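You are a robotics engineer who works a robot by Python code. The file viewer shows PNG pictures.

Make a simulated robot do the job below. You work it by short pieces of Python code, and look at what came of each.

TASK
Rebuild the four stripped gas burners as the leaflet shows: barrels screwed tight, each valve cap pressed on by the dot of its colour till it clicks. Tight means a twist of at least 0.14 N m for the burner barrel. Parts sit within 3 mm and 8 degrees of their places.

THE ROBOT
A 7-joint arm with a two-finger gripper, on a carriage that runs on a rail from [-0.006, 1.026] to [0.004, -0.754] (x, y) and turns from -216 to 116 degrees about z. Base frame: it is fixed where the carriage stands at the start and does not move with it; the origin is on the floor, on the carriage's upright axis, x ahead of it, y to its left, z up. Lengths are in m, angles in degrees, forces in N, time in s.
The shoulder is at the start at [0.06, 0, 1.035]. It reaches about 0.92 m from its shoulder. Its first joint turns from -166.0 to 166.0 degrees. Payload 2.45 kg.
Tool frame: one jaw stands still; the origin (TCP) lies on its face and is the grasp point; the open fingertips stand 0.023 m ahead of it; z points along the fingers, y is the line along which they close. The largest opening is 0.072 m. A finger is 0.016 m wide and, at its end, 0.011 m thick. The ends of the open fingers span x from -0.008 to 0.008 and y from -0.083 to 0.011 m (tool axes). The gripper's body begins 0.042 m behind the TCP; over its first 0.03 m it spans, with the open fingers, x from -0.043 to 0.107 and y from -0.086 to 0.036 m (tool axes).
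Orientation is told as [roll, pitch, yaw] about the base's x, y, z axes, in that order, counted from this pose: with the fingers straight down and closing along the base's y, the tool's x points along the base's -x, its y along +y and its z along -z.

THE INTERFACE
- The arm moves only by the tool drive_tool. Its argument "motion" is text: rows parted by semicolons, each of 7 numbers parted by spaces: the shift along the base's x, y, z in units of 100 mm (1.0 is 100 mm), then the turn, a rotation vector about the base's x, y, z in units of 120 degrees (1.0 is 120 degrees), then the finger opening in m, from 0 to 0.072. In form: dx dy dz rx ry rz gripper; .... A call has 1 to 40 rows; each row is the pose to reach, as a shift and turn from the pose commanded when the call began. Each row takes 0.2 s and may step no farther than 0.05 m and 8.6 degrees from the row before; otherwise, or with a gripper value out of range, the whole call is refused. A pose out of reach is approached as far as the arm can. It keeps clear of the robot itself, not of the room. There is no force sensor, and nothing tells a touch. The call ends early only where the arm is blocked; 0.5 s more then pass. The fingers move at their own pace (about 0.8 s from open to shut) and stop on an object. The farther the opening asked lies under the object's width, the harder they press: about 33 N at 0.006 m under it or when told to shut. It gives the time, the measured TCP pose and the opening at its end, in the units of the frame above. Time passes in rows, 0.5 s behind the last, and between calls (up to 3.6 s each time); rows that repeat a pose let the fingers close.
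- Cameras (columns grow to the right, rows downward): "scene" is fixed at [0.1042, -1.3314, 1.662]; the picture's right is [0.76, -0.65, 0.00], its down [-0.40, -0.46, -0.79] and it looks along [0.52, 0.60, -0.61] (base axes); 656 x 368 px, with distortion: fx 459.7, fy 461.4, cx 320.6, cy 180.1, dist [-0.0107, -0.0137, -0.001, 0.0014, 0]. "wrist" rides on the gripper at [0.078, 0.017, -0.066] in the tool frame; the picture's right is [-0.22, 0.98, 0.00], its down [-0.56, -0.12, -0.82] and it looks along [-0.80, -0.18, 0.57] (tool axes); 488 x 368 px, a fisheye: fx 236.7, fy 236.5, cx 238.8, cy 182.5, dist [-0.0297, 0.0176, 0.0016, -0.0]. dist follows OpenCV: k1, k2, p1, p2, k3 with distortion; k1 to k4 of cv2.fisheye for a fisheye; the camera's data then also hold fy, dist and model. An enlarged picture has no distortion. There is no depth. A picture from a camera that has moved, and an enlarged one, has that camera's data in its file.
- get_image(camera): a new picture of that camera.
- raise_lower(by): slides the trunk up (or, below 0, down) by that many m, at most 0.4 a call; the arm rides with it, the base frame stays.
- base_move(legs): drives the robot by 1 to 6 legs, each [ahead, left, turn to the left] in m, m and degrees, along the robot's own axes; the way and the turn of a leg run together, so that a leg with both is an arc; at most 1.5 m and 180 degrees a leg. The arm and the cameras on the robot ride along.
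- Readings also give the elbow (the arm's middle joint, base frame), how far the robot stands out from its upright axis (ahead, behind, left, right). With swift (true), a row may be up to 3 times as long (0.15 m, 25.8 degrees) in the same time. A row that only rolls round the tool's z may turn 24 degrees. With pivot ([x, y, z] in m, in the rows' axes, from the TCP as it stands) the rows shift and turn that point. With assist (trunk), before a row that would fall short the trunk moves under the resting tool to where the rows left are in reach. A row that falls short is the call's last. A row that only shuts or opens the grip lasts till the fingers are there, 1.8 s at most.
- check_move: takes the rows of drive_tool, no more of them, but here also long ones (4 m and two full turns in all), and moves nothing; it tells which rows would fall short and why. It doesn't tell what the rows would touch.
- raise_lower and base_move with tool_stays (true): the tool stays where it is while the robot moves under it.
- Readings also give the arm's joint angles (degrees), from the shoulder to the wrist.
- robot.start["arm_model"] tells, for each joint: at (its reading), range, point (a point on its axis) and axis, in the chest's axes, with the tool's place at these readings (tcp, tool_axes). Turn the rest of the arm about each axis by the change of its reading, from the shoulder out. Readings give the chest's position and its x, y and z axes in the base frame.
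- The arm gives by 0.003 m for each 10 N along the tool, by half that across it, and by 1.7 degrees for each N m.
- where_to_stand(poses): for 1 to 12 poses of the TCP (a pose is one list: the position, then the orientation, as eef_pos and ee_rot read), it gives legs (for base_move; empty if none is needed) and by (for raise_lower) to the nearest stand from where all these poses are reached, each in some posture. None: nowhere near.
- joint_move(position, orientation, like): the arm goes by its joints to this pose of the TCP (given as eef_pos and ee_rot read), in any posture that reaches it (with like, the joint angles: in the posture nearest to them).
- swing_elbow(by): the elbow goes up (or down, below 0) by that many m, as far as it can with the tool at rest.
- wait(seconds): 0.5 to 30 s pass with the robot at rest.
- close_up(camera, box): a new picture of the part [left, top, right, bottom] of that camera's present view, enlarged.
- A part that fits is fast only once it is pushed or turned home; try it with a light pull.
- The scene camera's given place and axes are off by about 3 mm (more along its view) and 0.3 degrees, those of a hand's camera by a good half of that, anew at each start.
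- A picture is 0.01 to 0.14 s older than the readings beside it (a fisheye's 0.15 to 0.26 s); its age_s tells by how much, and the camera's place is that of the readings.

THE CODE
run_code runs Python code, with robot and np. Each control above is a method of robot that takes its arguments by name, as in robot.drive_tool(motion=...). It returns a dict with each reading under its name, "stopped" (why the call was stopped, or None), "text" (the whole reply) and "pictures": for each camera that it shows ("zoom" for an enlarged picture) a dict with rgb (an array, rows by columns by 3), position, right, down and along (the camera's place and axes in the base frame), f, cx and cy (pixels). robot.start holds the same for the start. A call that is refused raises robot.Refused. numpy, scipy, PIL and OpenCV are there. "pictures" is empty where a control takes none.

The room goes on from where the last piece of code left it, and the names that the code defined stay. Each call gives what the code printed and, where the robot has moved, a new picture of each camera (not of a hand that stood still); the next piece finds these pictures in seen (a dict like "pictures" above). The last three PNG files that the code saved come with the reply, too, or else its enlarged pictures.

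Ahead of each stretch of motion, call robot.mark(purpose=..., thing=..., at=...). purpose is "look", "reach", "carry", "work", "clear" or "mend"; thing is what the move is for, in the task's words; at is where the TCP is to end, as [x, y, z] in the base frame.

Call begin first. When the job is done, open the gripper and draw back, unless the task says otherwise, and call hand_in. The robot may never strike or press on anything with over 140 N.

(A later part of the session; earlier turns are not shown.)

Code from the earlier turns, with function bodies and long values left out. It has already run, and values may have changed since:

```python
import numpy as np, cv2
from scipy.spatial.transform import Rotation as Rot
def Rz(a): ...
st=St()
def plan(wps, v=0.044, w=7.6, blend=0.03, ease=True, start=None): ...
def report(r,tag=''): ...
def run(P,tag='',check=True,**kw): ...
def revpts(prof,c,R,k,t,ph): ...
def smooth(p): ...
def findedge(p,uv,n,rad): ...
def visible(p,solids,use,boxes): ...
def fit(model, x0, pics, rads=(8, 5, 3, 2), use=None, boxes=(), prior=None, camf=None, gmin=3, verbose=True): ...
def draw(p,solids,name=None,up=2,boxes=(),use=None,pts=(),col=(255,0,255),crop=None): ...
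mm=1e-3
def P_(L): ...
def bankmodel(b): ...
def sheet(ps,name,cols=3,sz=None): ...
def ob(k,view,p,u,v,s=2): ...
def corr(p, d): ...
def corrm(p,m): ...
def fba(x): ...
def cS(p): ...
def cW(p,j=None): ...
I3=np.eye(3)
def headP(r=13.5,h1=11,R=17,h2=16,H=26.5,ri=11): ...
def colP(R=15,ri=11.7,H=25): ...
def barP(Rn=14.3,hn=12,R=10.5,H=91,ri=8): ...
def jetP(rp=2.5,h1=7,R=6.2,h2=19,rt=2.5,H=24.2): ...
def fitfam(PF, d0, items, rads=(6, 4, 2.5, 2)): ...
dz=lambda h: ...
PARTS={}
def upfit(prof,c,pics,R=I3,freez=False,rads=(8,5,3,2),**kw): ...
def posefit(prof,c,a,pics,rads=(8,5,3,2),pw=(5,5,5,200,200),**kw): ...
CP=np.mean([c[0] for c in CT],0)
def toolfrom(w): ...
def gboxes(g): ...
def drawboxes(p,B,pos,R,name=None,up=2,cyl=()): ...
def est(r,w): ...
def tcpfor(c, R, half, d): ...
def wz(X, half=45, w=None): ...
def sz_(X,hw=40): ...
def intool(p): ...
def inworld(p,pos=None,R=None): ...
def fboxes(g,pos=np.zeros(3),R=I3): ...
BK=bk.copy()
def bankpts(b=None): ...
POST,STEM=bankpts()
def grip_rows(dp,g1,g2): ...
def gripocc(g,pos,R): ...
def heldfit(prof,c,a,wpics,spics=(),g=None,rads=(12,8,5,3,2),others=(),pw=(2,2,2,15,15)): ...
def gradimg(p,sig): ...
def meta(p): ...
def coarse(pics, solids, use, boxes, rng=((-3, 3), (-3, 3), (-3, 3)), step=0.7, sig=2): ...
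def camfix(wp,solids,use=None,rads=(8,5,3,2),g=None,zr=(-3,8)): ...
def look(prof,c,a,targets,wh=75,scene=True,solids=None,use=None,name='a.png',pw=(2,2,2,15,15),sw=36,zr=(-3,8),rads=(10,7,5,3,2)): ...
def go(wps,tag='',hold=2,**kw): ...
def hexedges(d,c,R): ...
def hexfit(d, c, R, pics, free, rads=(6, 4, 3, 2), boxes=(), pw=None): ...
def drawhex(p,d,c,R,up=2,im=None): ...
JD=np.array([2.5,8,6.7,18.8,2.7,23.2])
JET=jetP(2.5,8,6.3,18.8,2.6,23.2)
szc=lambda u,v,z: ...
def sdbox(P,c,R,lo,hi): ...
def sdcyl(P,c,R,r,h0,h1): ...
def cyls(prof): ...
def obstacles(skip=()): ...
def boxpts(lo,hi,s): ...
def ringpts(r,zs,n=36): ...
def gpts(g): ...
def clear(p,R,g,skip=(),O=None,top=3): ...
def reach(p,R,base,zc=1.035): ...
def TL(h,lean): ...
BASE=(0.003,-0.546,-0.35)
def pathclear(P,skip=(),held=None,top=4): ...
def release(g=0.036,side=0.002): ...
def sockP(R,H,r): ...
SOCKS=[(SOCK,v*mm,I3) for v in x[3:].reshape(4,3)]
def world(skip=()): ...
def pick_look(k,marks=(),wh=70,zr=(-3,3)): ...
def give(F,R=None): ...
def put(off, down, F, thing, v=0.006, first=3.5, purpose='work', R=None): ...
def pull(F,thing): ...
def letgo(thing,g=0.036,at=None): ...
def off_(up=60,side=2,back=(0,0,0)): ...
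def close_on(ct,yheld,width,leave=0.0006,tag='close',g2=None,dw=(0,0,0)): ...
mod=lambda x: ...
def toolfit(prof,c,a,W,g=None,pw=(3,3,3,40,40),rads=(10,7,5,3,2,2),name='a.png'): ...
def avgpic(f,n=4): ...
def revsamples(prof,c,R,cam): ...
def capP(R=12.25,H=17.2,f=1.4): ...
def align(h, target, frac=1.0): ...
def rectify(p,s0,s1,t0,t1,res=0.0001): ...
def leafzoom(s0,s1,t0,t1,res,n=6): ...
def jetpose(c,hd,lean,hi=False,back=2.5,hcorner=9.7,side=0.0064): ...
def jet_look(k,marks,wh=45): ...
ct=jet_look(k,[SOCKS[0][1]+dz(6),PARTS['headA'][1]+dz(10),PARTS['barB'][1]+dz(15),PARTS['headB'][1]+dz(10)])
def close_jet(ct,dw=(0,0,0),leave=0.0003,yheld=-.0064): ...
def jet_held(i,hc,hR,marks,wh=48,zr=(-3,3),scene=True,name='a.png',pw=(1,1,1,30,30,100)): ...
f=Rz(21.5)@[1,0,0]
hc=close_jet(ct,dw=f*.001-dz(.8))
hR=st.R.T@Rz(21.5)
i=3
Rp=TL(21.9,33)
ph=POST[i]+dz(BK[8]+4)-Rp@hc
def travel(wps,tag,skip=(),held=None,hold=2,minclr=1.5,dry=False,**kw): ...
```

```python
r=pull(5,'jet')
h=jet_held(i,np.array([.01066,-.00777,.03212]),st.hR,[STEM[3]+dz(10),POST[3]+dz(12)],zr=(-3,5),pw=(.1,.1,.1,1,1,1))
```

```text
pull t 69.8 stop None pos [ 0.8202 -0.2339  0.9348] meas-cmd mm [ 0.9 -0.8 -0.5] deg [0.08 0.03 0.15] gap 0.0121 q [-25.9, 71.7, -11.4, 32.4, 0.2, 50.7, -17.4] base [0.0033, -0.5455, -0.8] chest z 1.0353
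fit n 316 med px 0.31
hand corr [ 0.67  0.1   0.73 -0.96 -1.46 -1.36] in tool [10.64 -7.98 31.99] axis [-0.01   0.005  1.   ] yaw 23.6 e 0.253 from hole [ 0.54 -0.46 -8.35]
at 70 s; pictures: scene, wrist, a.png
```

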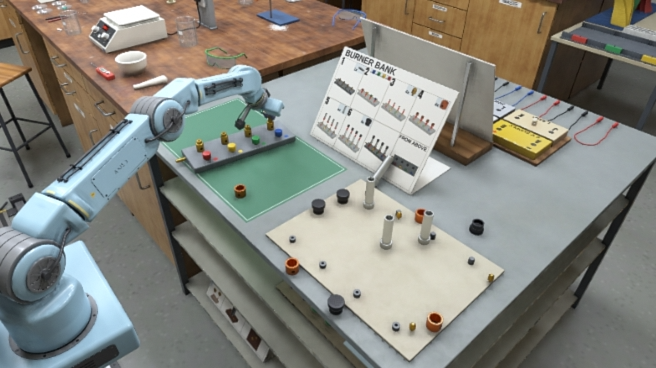

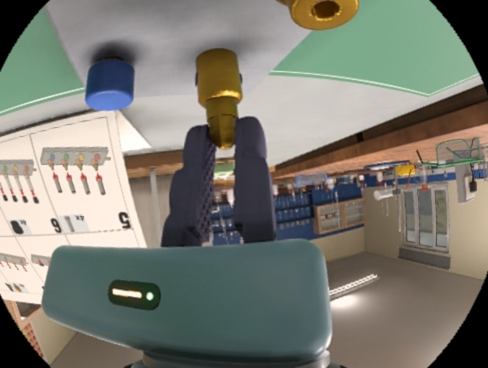

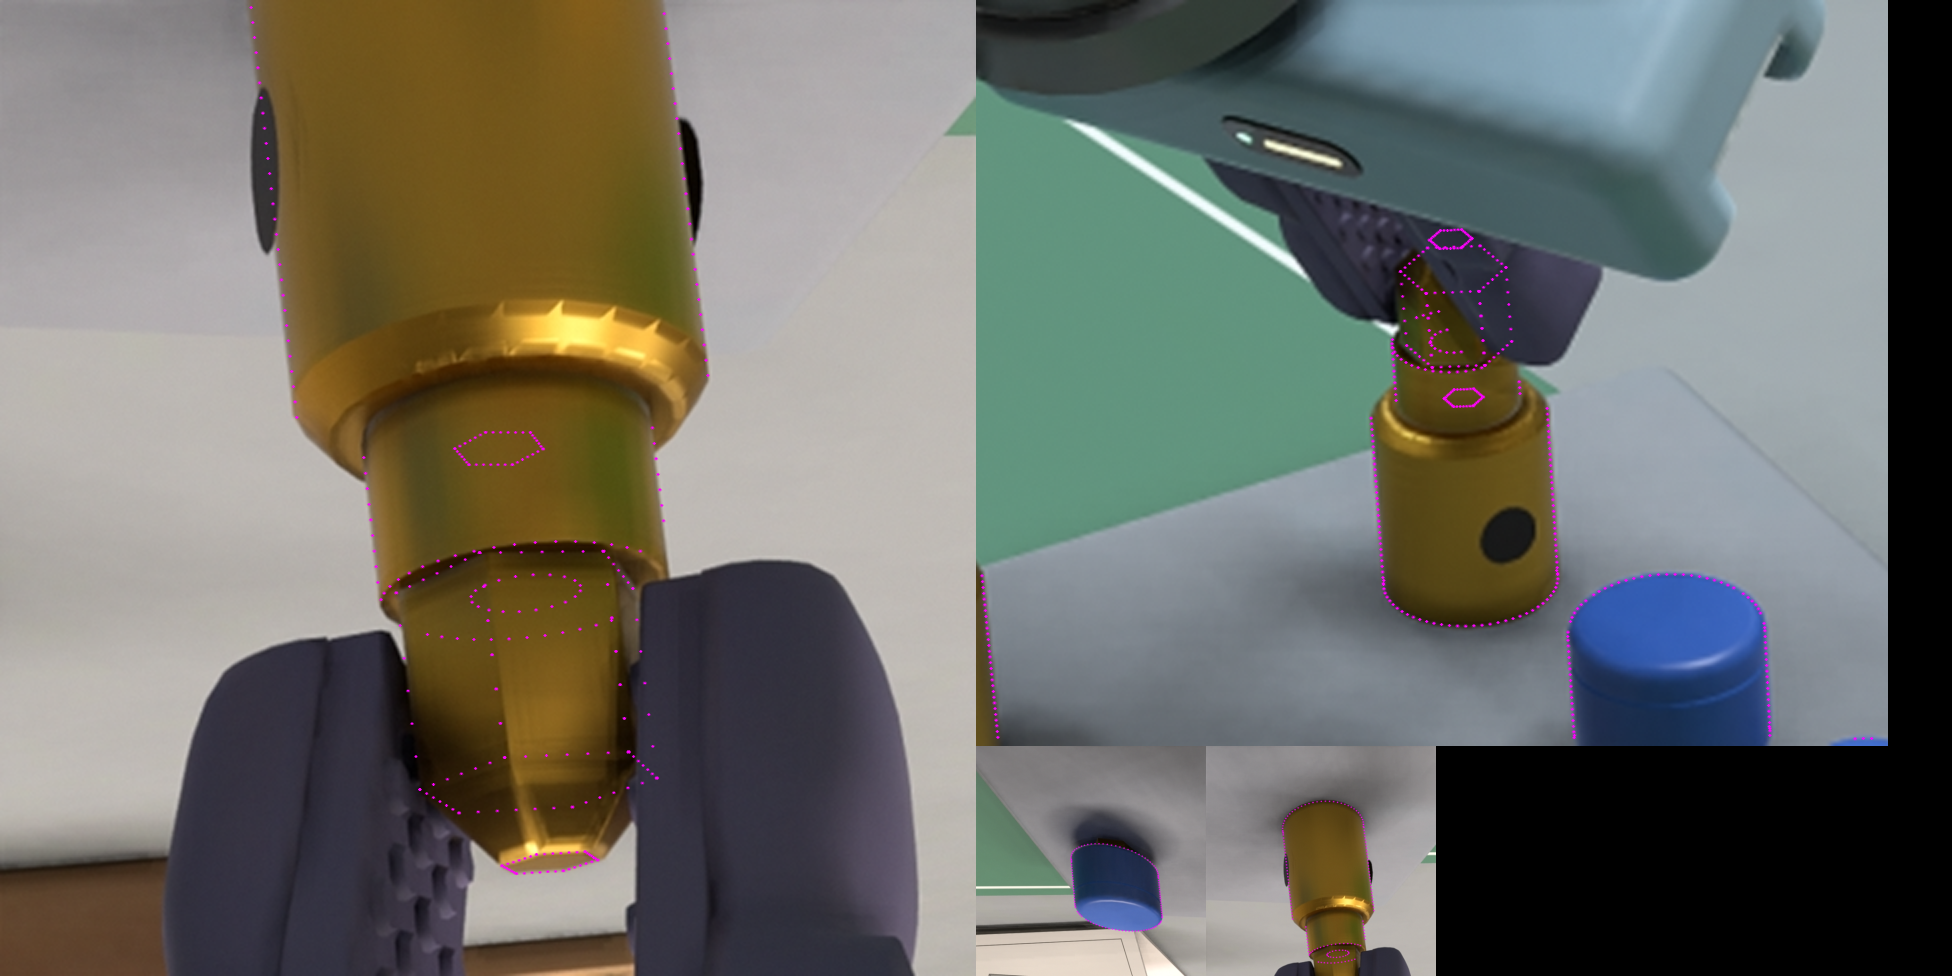

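```python
PARTS['jet4']=(JET,POST[3]+dz(BK[8]-8),Rz(21.9))
letgo('jet',g=0.024)
k='jetD';pg,Rg=jetpose(PARTS[k][1]-dz(1.5),-8.9,20,back=3.5,side=.0074+.0035)
robot.mark(purpose='reach',thing='jet',at=pg.tolist())
r=travel(off_(32,back=(-.012,-.005,0))+[([0.68,-0.60,1.0],TL(8,26),None),([0.62,-0.9,0.985],TL(-5,21),None),(pg+dz(45),Rg,None),(pg+dz(15),None,None,.025),(pg,None,None,0.012)],'jetD pre',skip=['jet4'],blend=0.05)
ct=jet_look(k,[SOCKS[3][1]+dz(6),PARTS['colC'][1]+dz(10),PARTS['barB'][1]+dz(15),SOCKS[2][1]+dz(6)])
```

```text
let go t 70.5 stop None pos [ 0.8188 -0.2321  0.9345] meas-cmd mm [-0.8  0.9  0.5] deg [0.08 0.03 0.15] gap 0.0242 q [-25.9, 71.9, -11.4, 32.1, 0.1, 50.8, -17.3] base [0.0033, -0.5456, -0.8] chest z 1.0354
26 rows; clear [(1.4, 'F:post4', 0), (4.6, 'F:jetD', 22), (8.2, 'F:board', 23), (11.2, 'F:sock4', 23), (16.2, 'F:table', 23), (18.0, 'F:colC', 22)]
Traceback (most recent call last):
  File "code55", line 6, in <module>
    r=travel(off_(32,back=(-.012,-.005,0))+[([0.68,-0.60,1.0],TL(8,26),None),([0.62,-0.9,0.985],TL(-5,21),None),(pg+dz(45),Rg,None),(pg+dz(15),None,None,.025),(pg,None,None,0.012)],'jetD pre',skip=['jet4'],blend=0.05)
  File "code52", line 4, in travel
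    if min([d for d,k,n in c if not(k[0]=='H' and n==0)])<minclr: raise Exception('too close')
                                                                  ^^^^^^^^^^^^^^^^^^^^^^^^^^^^
Exception: too close
at 71 s; pictures: scene, wrist
```

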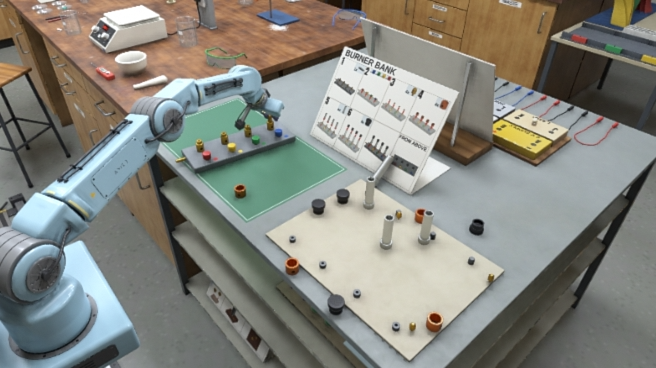

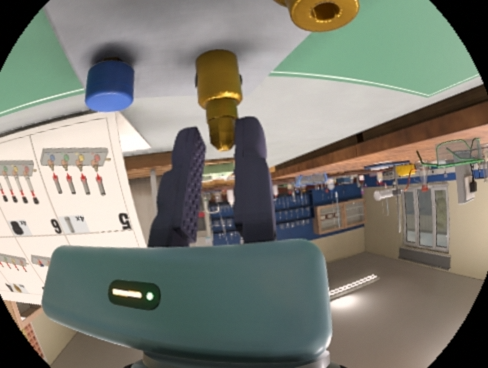

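```python
def travel(wps,tag,skip=(),held=None,hold=2,minclr=1.5,dry=False,**kw):
    P=plan(wps,**kw);P+=[P[-1]]*hold;c=pathclear(P,skip,held,top=6);print(len(P),'rows; clear',c)
    if min([d for d,k,n in c if n>0 or d<-1.5]+[9])<minclr: raise Exception('too close')
    return P if dry else run(P,tag)
r=travel(off_(32,back=(-.012,-.005,0))+[([0.68,-0.60,1.0],TL(8,26),None),([0.62,-0.9,0.985],TL(-5,21),None),(pg+dz(45),Rg,None),(pg+dz(15),None,None,.025),(pg,None,None,0.012)],'jetD pre',skip=['jet4'],blend=0.05)
ct=jet_look(k,[SOCKS[3][1]+dz(6),PARTS['colC'][1]+dz(10),PARTS['barB'][1]+dz(15),SOCKS[2][1]+dz(6)])
```

```text
26 rows; clear [(1.4, 'F:post4', 0), (4.6, 'F:jetD', 22), (8.2, 'F:board', 23), (11.2, 'F:sock4', 23), (16.2, 'F:table', 23), (18.0, 'F:colC', 22)]
jetD pre t 75.8 stop None pos [ 0.6058 -1.0199  0.8907] meas-cmd mm [-0.1 -0.2 -1.3] deg [-0.26  0.14  0.1 ] gap 0.0242 q [42.0, 60.4, -3.1, 61.6, 7.2, 50.2, -61.0] base [0.0033, -0.5455, -0.8] chest z 1.0348
fit n 579 med px 0.42
cam corr [ 0.42 -0.66  0.79 -1.83  2.01  1.9 ] jet shift [ 0.03  0.05 -0.13] yaw 51.0 base in tool [  8.2  -10.3   32.51] planned [  7.52 -10.9   31.9 ] e 0.19
at 76 s; pictures: scene, wrist, a.png
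```

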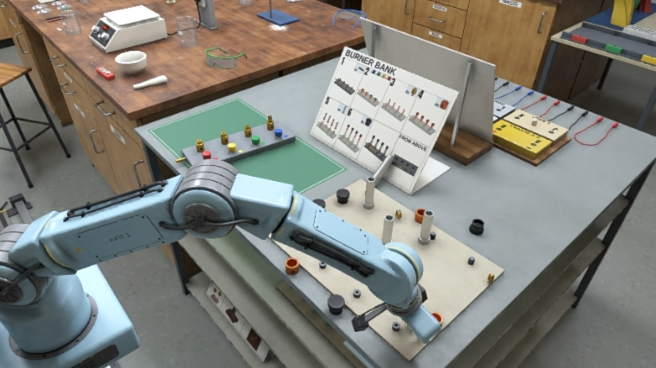

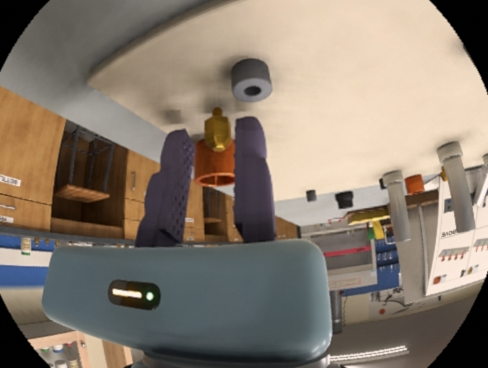

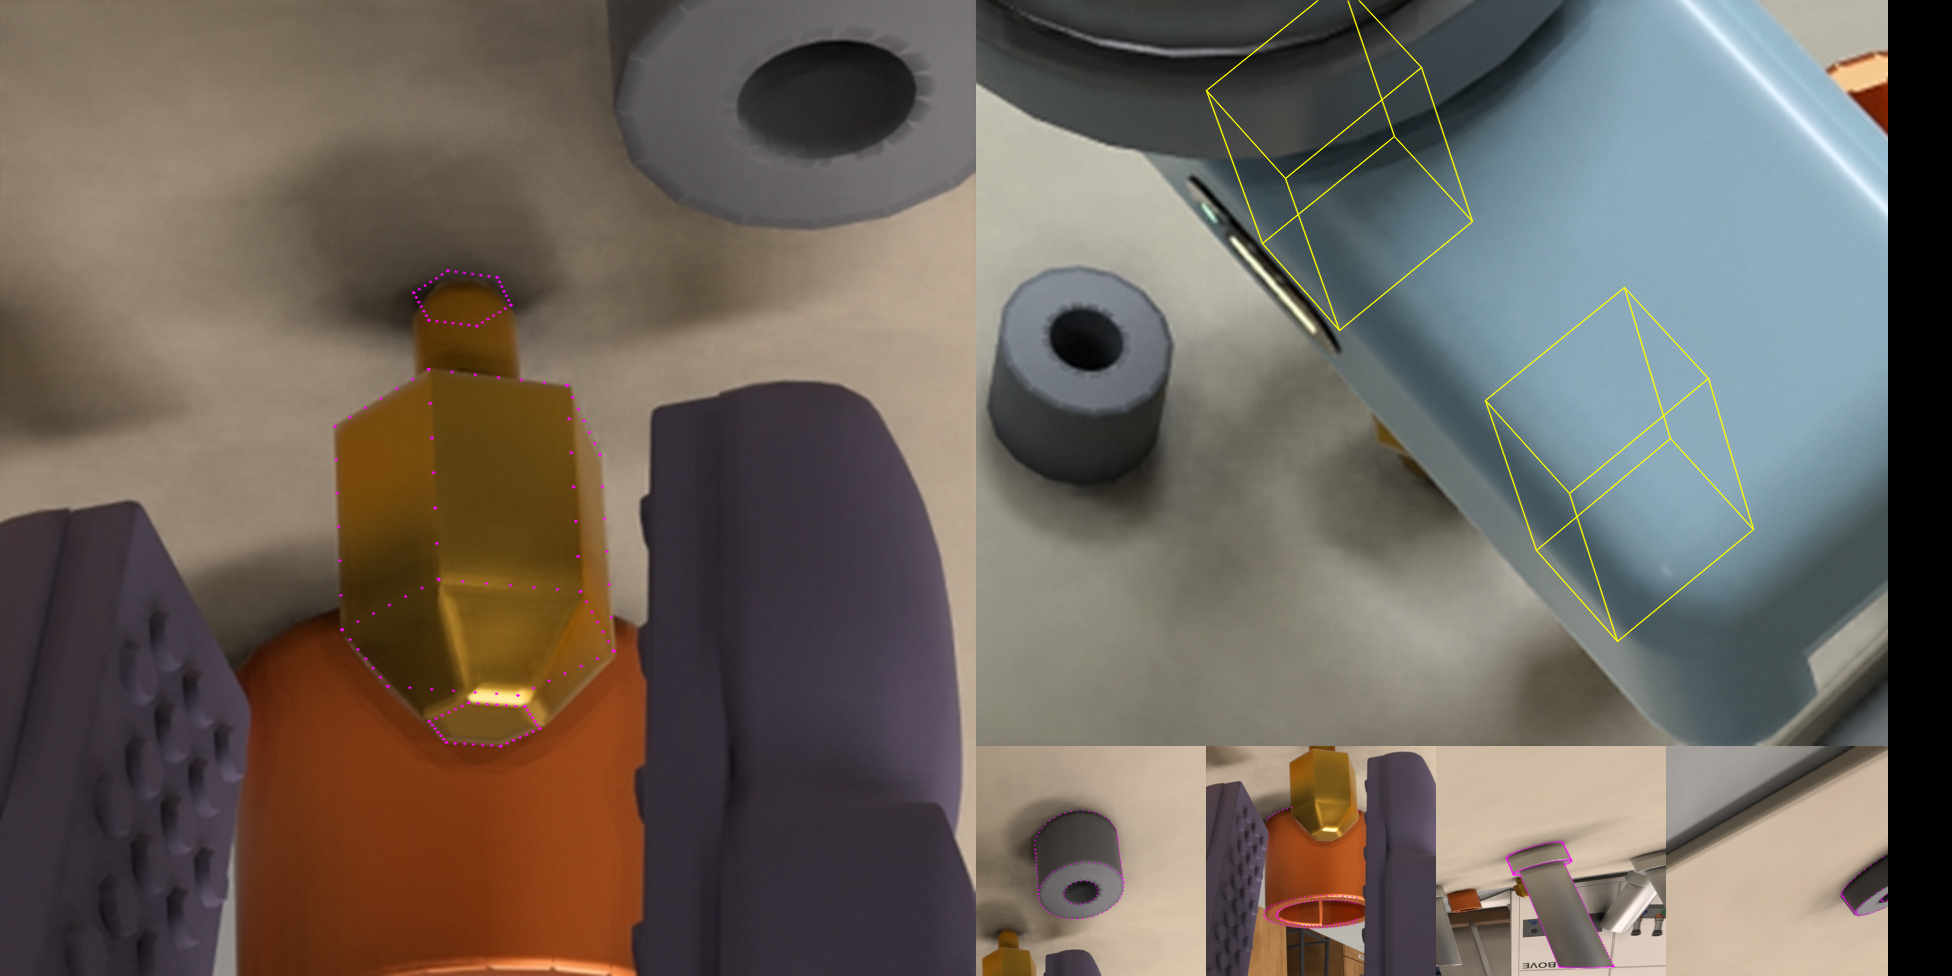

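```python
hc=close_jet(ct,dw=dz(.4),yheld=-.0074);hR=st.R.T@Rz(-9)
i=2;Rp=TL(21.9,20);ph=POST[i]+dz(BK[8]+3)-Rp@hc;print(reach(ph,Rp,BASE))
del PARTS['jetD']
robot.mark(purpose='carry',thing='jet',at=(ph-dz(11)).tolist())
travel([(st.p+dz(20),None,None,.02),(st.p+dz(70)+[0,.01,0],None,None),([0.64,-0.7,0.985],TL(3,20),None),(ph+dz(35)+[-.008,-.03,0],Rp,None),(ph+dz(12),None,None,0.02),(ph,None,None,0.01)],'jetD hover',held=(JET,hc,hR,.012),blend=0.04)
h=jet_held(i,hc,hR,[STEM[2]+dz(10),POST[3]+dz(15),POST[1]+dz(25),STEM[3]+dz(10)])
```

```text
close t 76.9 stop None pos [ 0.6061 -1.023   0.8909] meas-cmd mm [ 0.6 -0.7 -1.5] deg [-0.09  0.01  0.07] gap 0.0123 q [42.1, 60.8, -3.1, 60.8, 6.9, 50.7, -61.2] base [0.0033, -0.5455, -0.8] chest z 1.0348
0.6993
26 rows; clear [(2.5, 'H:board', 0), (3.0, 'H:post3', 23), (10.5, 'H:table', 0), (11.9, 'F:board', 0), (12.4, 'F:post3', 23), (12.5, 'F:sock4', 0)]
jetD hover t 82.2 stop None pos [ 0.7452 -0.2206  0.9471] meas-cmd mm [ 0.1 -0.7 -1.4] deg [ 0.29 -0.21 -0.13] gap 0.0123 q [-30.4, 62.5, -11.2, 47.3, -4.9, 59.4, -16.6] base [0.0033, -0.5455, -0.8] chest z 1.0342
fit n 672 med px 0.33
hand corr [ 0.19 -0.88  0.33  5.43 -5.96 -1.18] in tool [ 8.43 -7.53 31.76] axis [-0.021 -0.019  1.   ] yaw 20.3 e 0.216 from hole [-0.02 -1.01  4.36]
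at 82 s; pictures: scene, wrist, a.png
```

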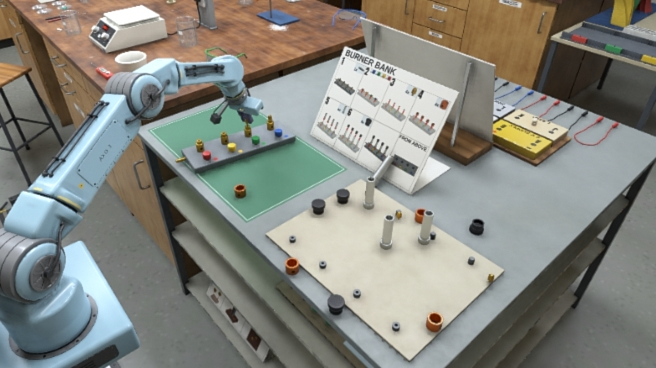

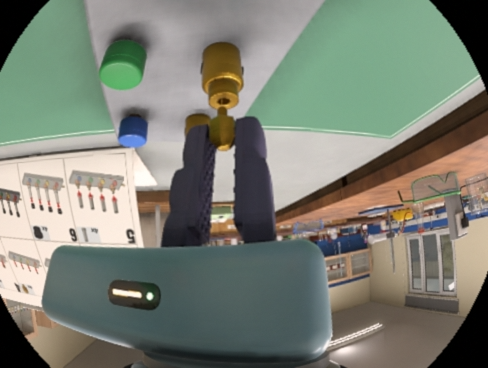

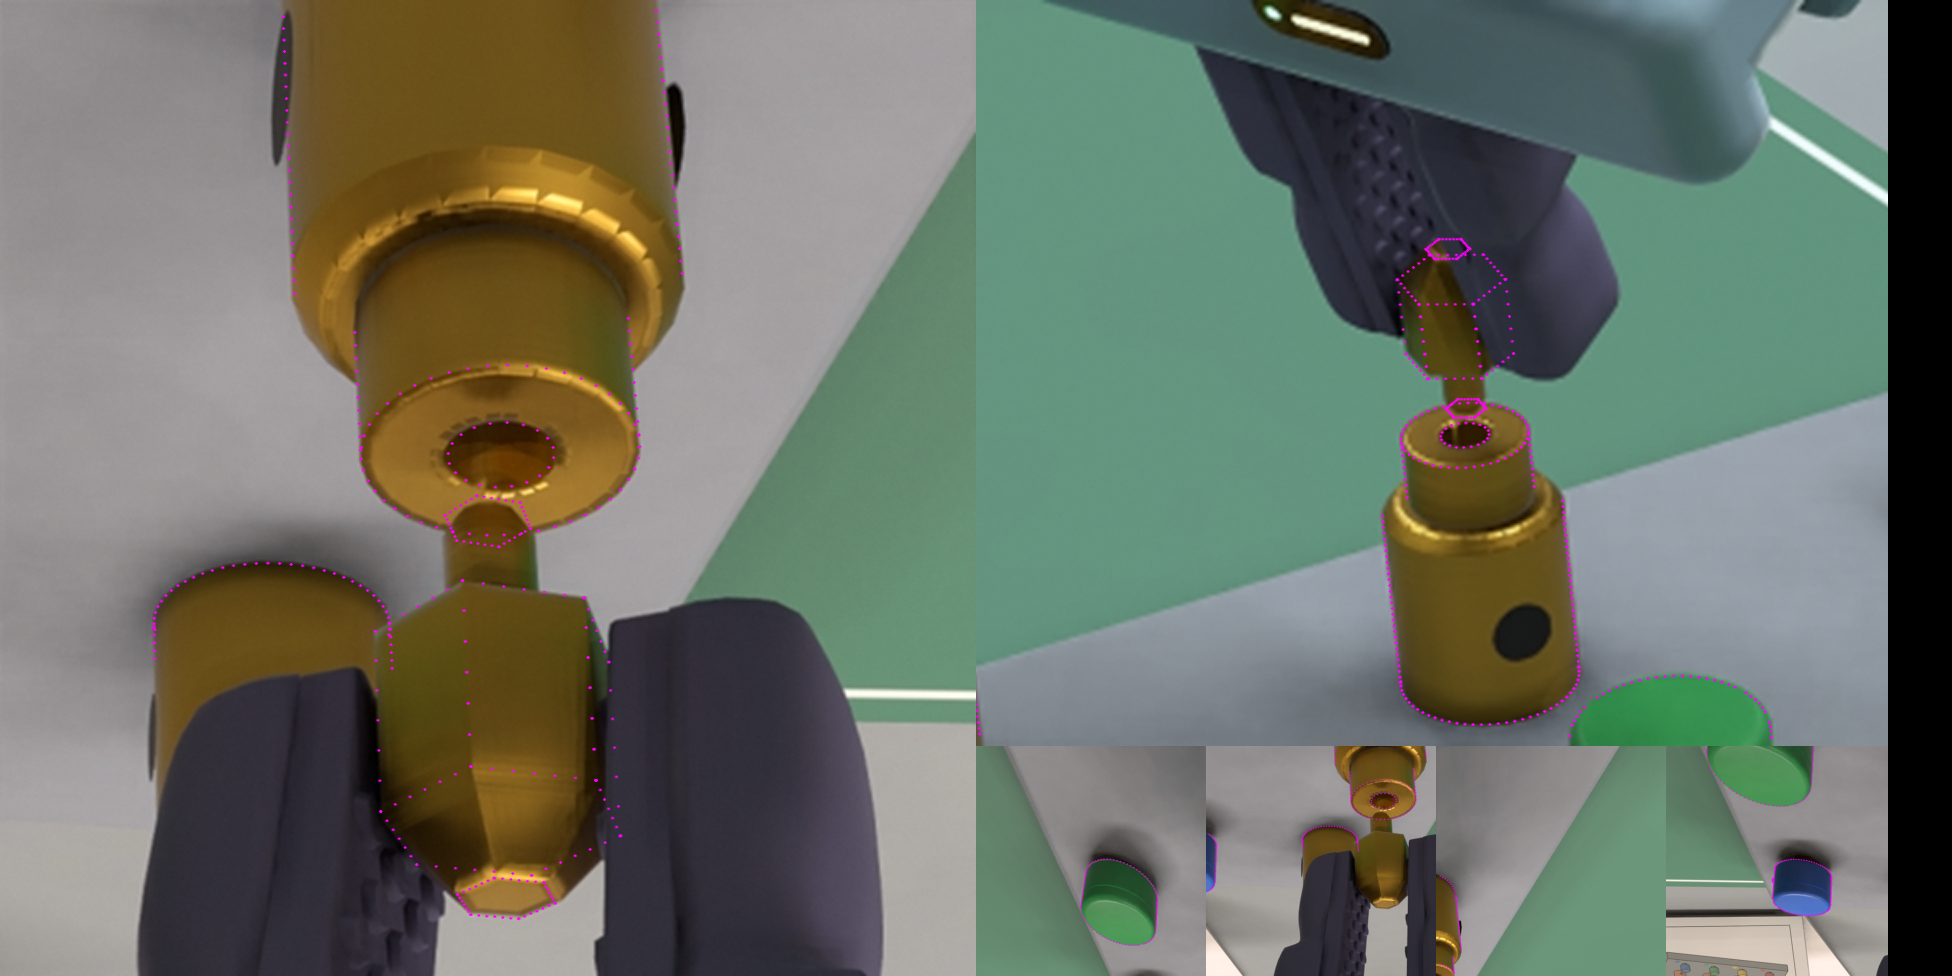

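```python
hc,hR=st.hc.copy(),st.hR.copy()
r=put([-0.1,-0.85],4.2+8,13,'jet',v=0.005,first=2)
h=jet_held(i,hc,hR,[STEM[2]+dz(10),POST[2]+dz(12),STEM[3]+dz(10)],zr=(-2,12),pw=(.1,.1,.1,1,1,1))
if (h[1]-POST[i])[2]*1000-BK[8]<-7.2:
    r=pull(5.5,'jet')
```

```text
put t 83.9 stop None pos [ 0.7434 -0.2201  0.936 ] meas-cmd mm [-2.4 -1.3  3.3] deg [-0.22 -0.2  -0.2 ] gap 0.0123 q [-30.6, 63.4, -11.3, 47.6, -4.8, 58.1, -16.0] base [0.0033, -0.5455, -0.8] chest z 1.0342
fit n 520 med px 0.35
hand corr [-0.8  -0.97  3.86  2.44 -6.57 -1.6 ] in tool [ 8.45 -7.52 31.68] axis [-0.022 -0.016  1.   ] yaw 20.3 e 0.193 from hole [-0.36 -0.12 -7.9 ]
pull t 84.8 stop None pos [ 0.7463 -0.2202  0.9357] meas-cmd mm [ 1.3 -1.  -2.2] deg [-0.14 -0.16 -0.07] gap 0.0123 q [-30.5, 63.2, -11.2, 47.8, -4.8, 58.2, -16.1] base [0.0033, -0.5455, -0.8] chest z 1.0341
at 85 s; pictures: scene, wrist, a.png
```

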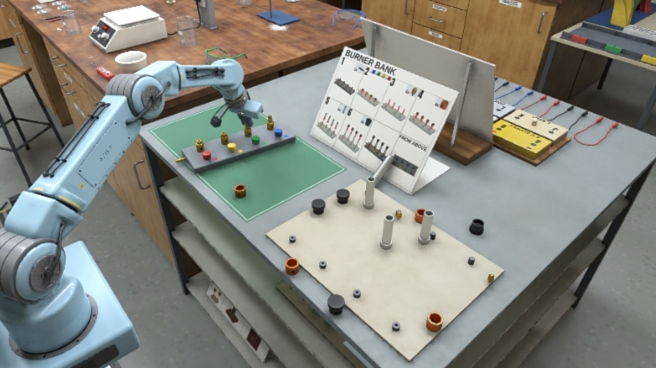

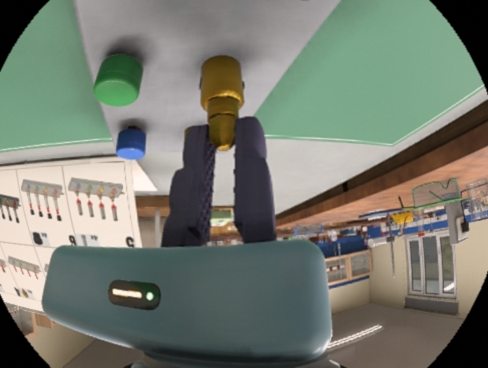

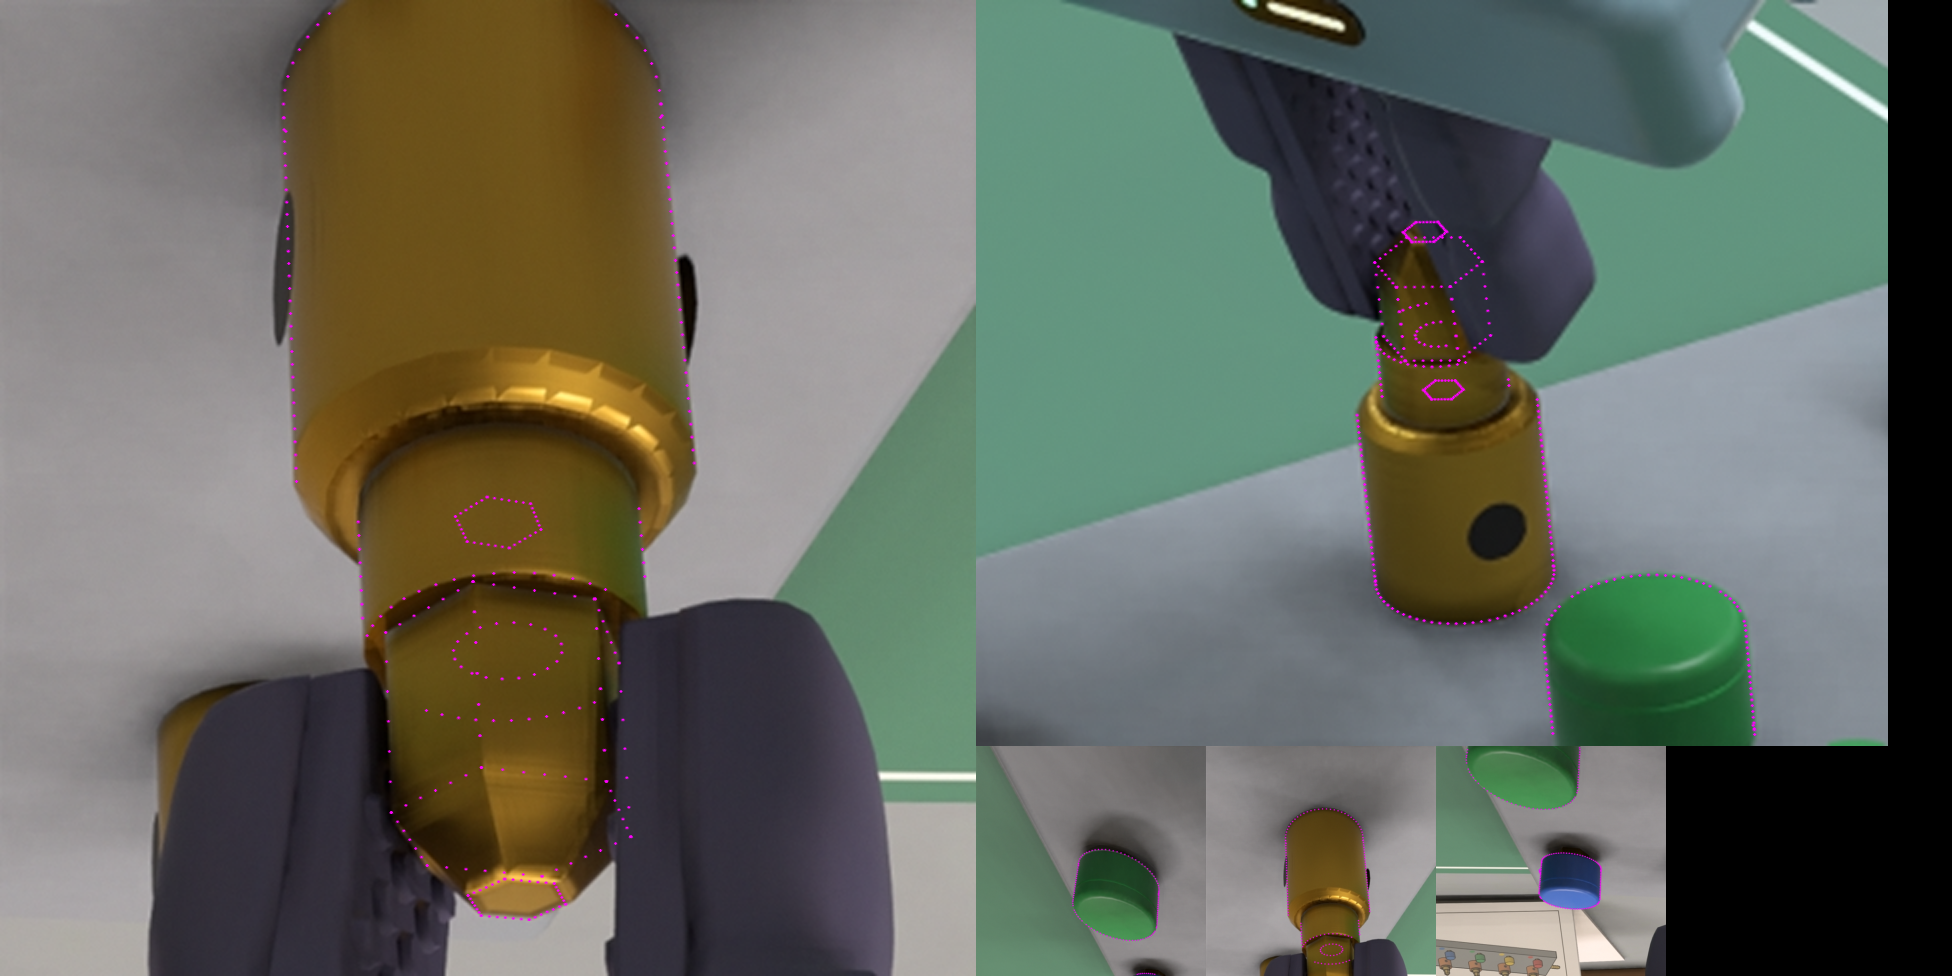

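```python
h=jet_held(i,hc,hR,[STEM[2]+dz(10),POST[2]+dz(12),STEM[3]+dz(10)],zr=(-4,4),pw=(.1,.1,.1,1,1,1))
assert (h[1]-POST[i])[2]*1000-BK[8]<-7.4
PARTS['jet3']=(JET,POST[2]+dz(BK[8]-8),Rz(21.9))
letgo('jet',g=0.024)
robot.mark(purpose='clear',thing='jet',at=(st.p+dz(55)).tolist())
travel(off_(55,back=(-.02,-.02,0)),'lift',skip=['jet3'],hold=0)
def chest(r): return np.array(r['chest position']),np.array(r['chest axes']).T
def ride(legs,tag='ride',**kw):
    c0,R0_=chest(st.last);r=robot.base_move(legs=legs,**kw);c1,R1=chest(r)
    Q=Rz(np.degrees(np.arctan2(R1[1,0],R1[0,0])-np.arctan2(R0_[1,0],R0_[0,0])))
    if not kw.get('tool_stays'):
        z=st.p[2];st.p=c1+Q@(st.p-c0);st.p[2]=z;st.R=Q@st.R
    report(r,tag);global BASE;BASE=(c1[0],c1[1],np.degrees(np.arctan2(R1[1,0],R1[0,0])));print('BASE',np.round(BASE,4),r['chest axes'][0]);return r
print(st.last['chest position'],st.last['chest axes'])
robot.mark(purpose='reach',thing='jet',at=[0.826,-1.05,0.892])
r=ride([[0,-0.208,0]]);print(r['text'])
```

```text
fit n 522 med px 0.34
hand corr [-0.01 -0.8  -0.59 -1.56 -3.28 -0.38] in tool [ 8.47 -7.53 31.74] axis [-0.018 -0.012  1.   ] yaw 20.4 e 0.184 from hole [-0.48 -0.42 -7.17]
Traceback (most recent call last):
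  File "code59", line 3, in <module>
    assert (h[1]-POST[i])[2]*1000-BK[8]<-7.4
           ^^^^^^^^^^^^^^^^^^^^^^^^^^^^^^^^^
AssertionError
at 85 s; pictures: a.png
```

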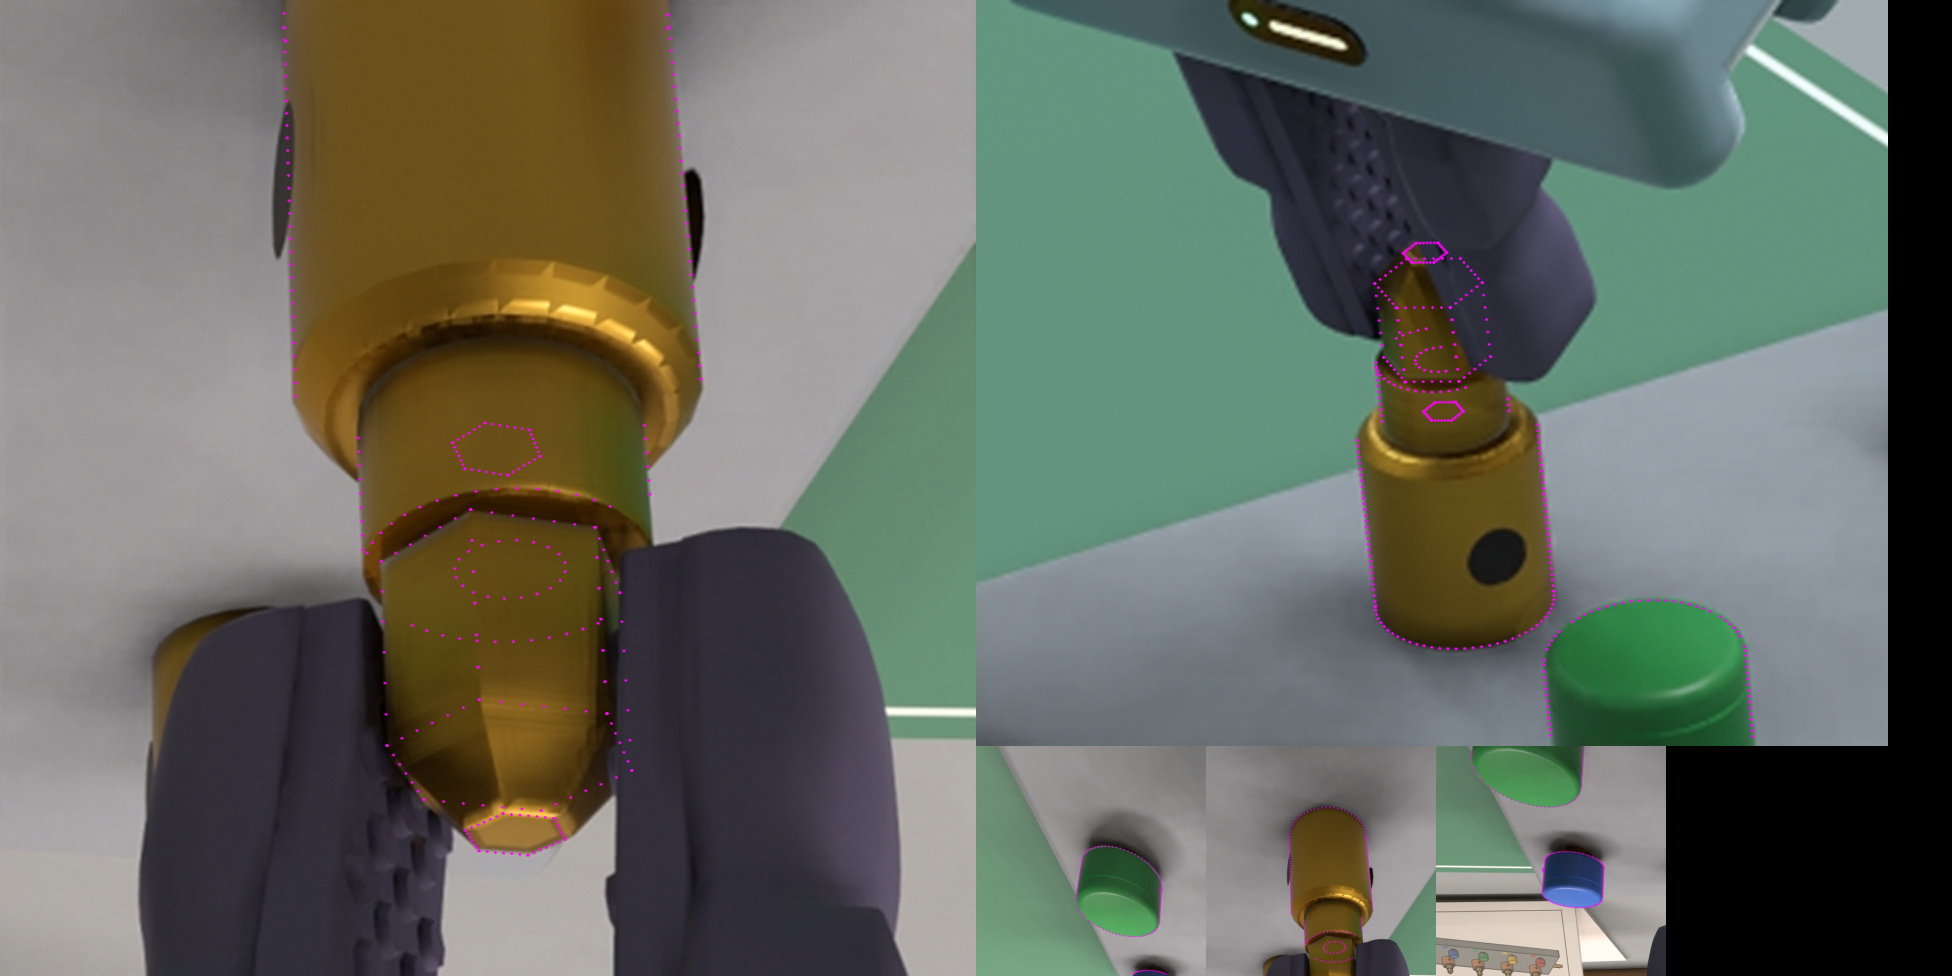

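```python
robot.mark(purpose='work',thing='jet',at=st.seat.tolist())
seat=st.seat+np.array([.0003,.0002,0])
P=plan([(seat+dz(10.5),None,None,0.006)]);P+=plan([(seat+dz(1),None,None,0.005),(seat+give([0,0,-22]),None,None,0.004)],start=P[-1],blend=.002);P+=[P[-1]]*2
run(P,'repress');st.seat=seat
MK=[STEM[2]+dz(10),POST[2]+dz(12),STEM[3]+dz(10)]
h=jet_held(i,hc,hR,MK,zr=(-2,12),pw=(.3,.3,.3,10,10,1),name='b.png')
r=pull(9,'jet')
h=jet_held(i,st.hc,hR,MK,zr=(-4,4),pw=(.1,.1,.1,1,1,1))
```

```text
repress t 87.1 stop None pos [ 0.7463 -0.2196  0.9347] meas-cmd mm [-0.2 -1.1  4.6] deg [-0.14 -0.16 -0.17] gap 0.0123 q [-30.4, 63.9, -11.2, 46.6, -5.0, 58.8, -16.1] base [0.0033, -0.5455, -0.7] chest z 1.0343
fit n 534 med px 0.36
hand corr [-0.34 -1.38  6.69  2.08 -4.33 -1.99] in tool [ 8.51 -7.67 31.7 ] axis [-0.019 -0.006  1.   ] yaw 20.3 e 0.187 from hole [ 0.75 -0.34 -7.66]
pull t 88.2 stop None pos [ 0.7457 -0.2188  0.9383] meas-cmd mm [ 0.6  0.2 -0.6] deg [-0.04  0.09 -0.  ] gap 0.0123 q [-30.5, 63.3, -11.2, 47.2, -5.1, 58.9, -16.1] base [0.0033, -0.5455, -0.8] chest z 1.0343
fit n 539 med px 0.36
hand corr [-0.08 -0.47  0.71 -1.03 -1.75 -1.31] in tool [ 8.49 -7.5  31.68] axis [-0.017 -0.012  1.   ] yaw 20.3 e 0.176 from hole [-0.52  0.07 -4.85]
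at 88 s; pictures: scene, wrist, b.png, a.png
```

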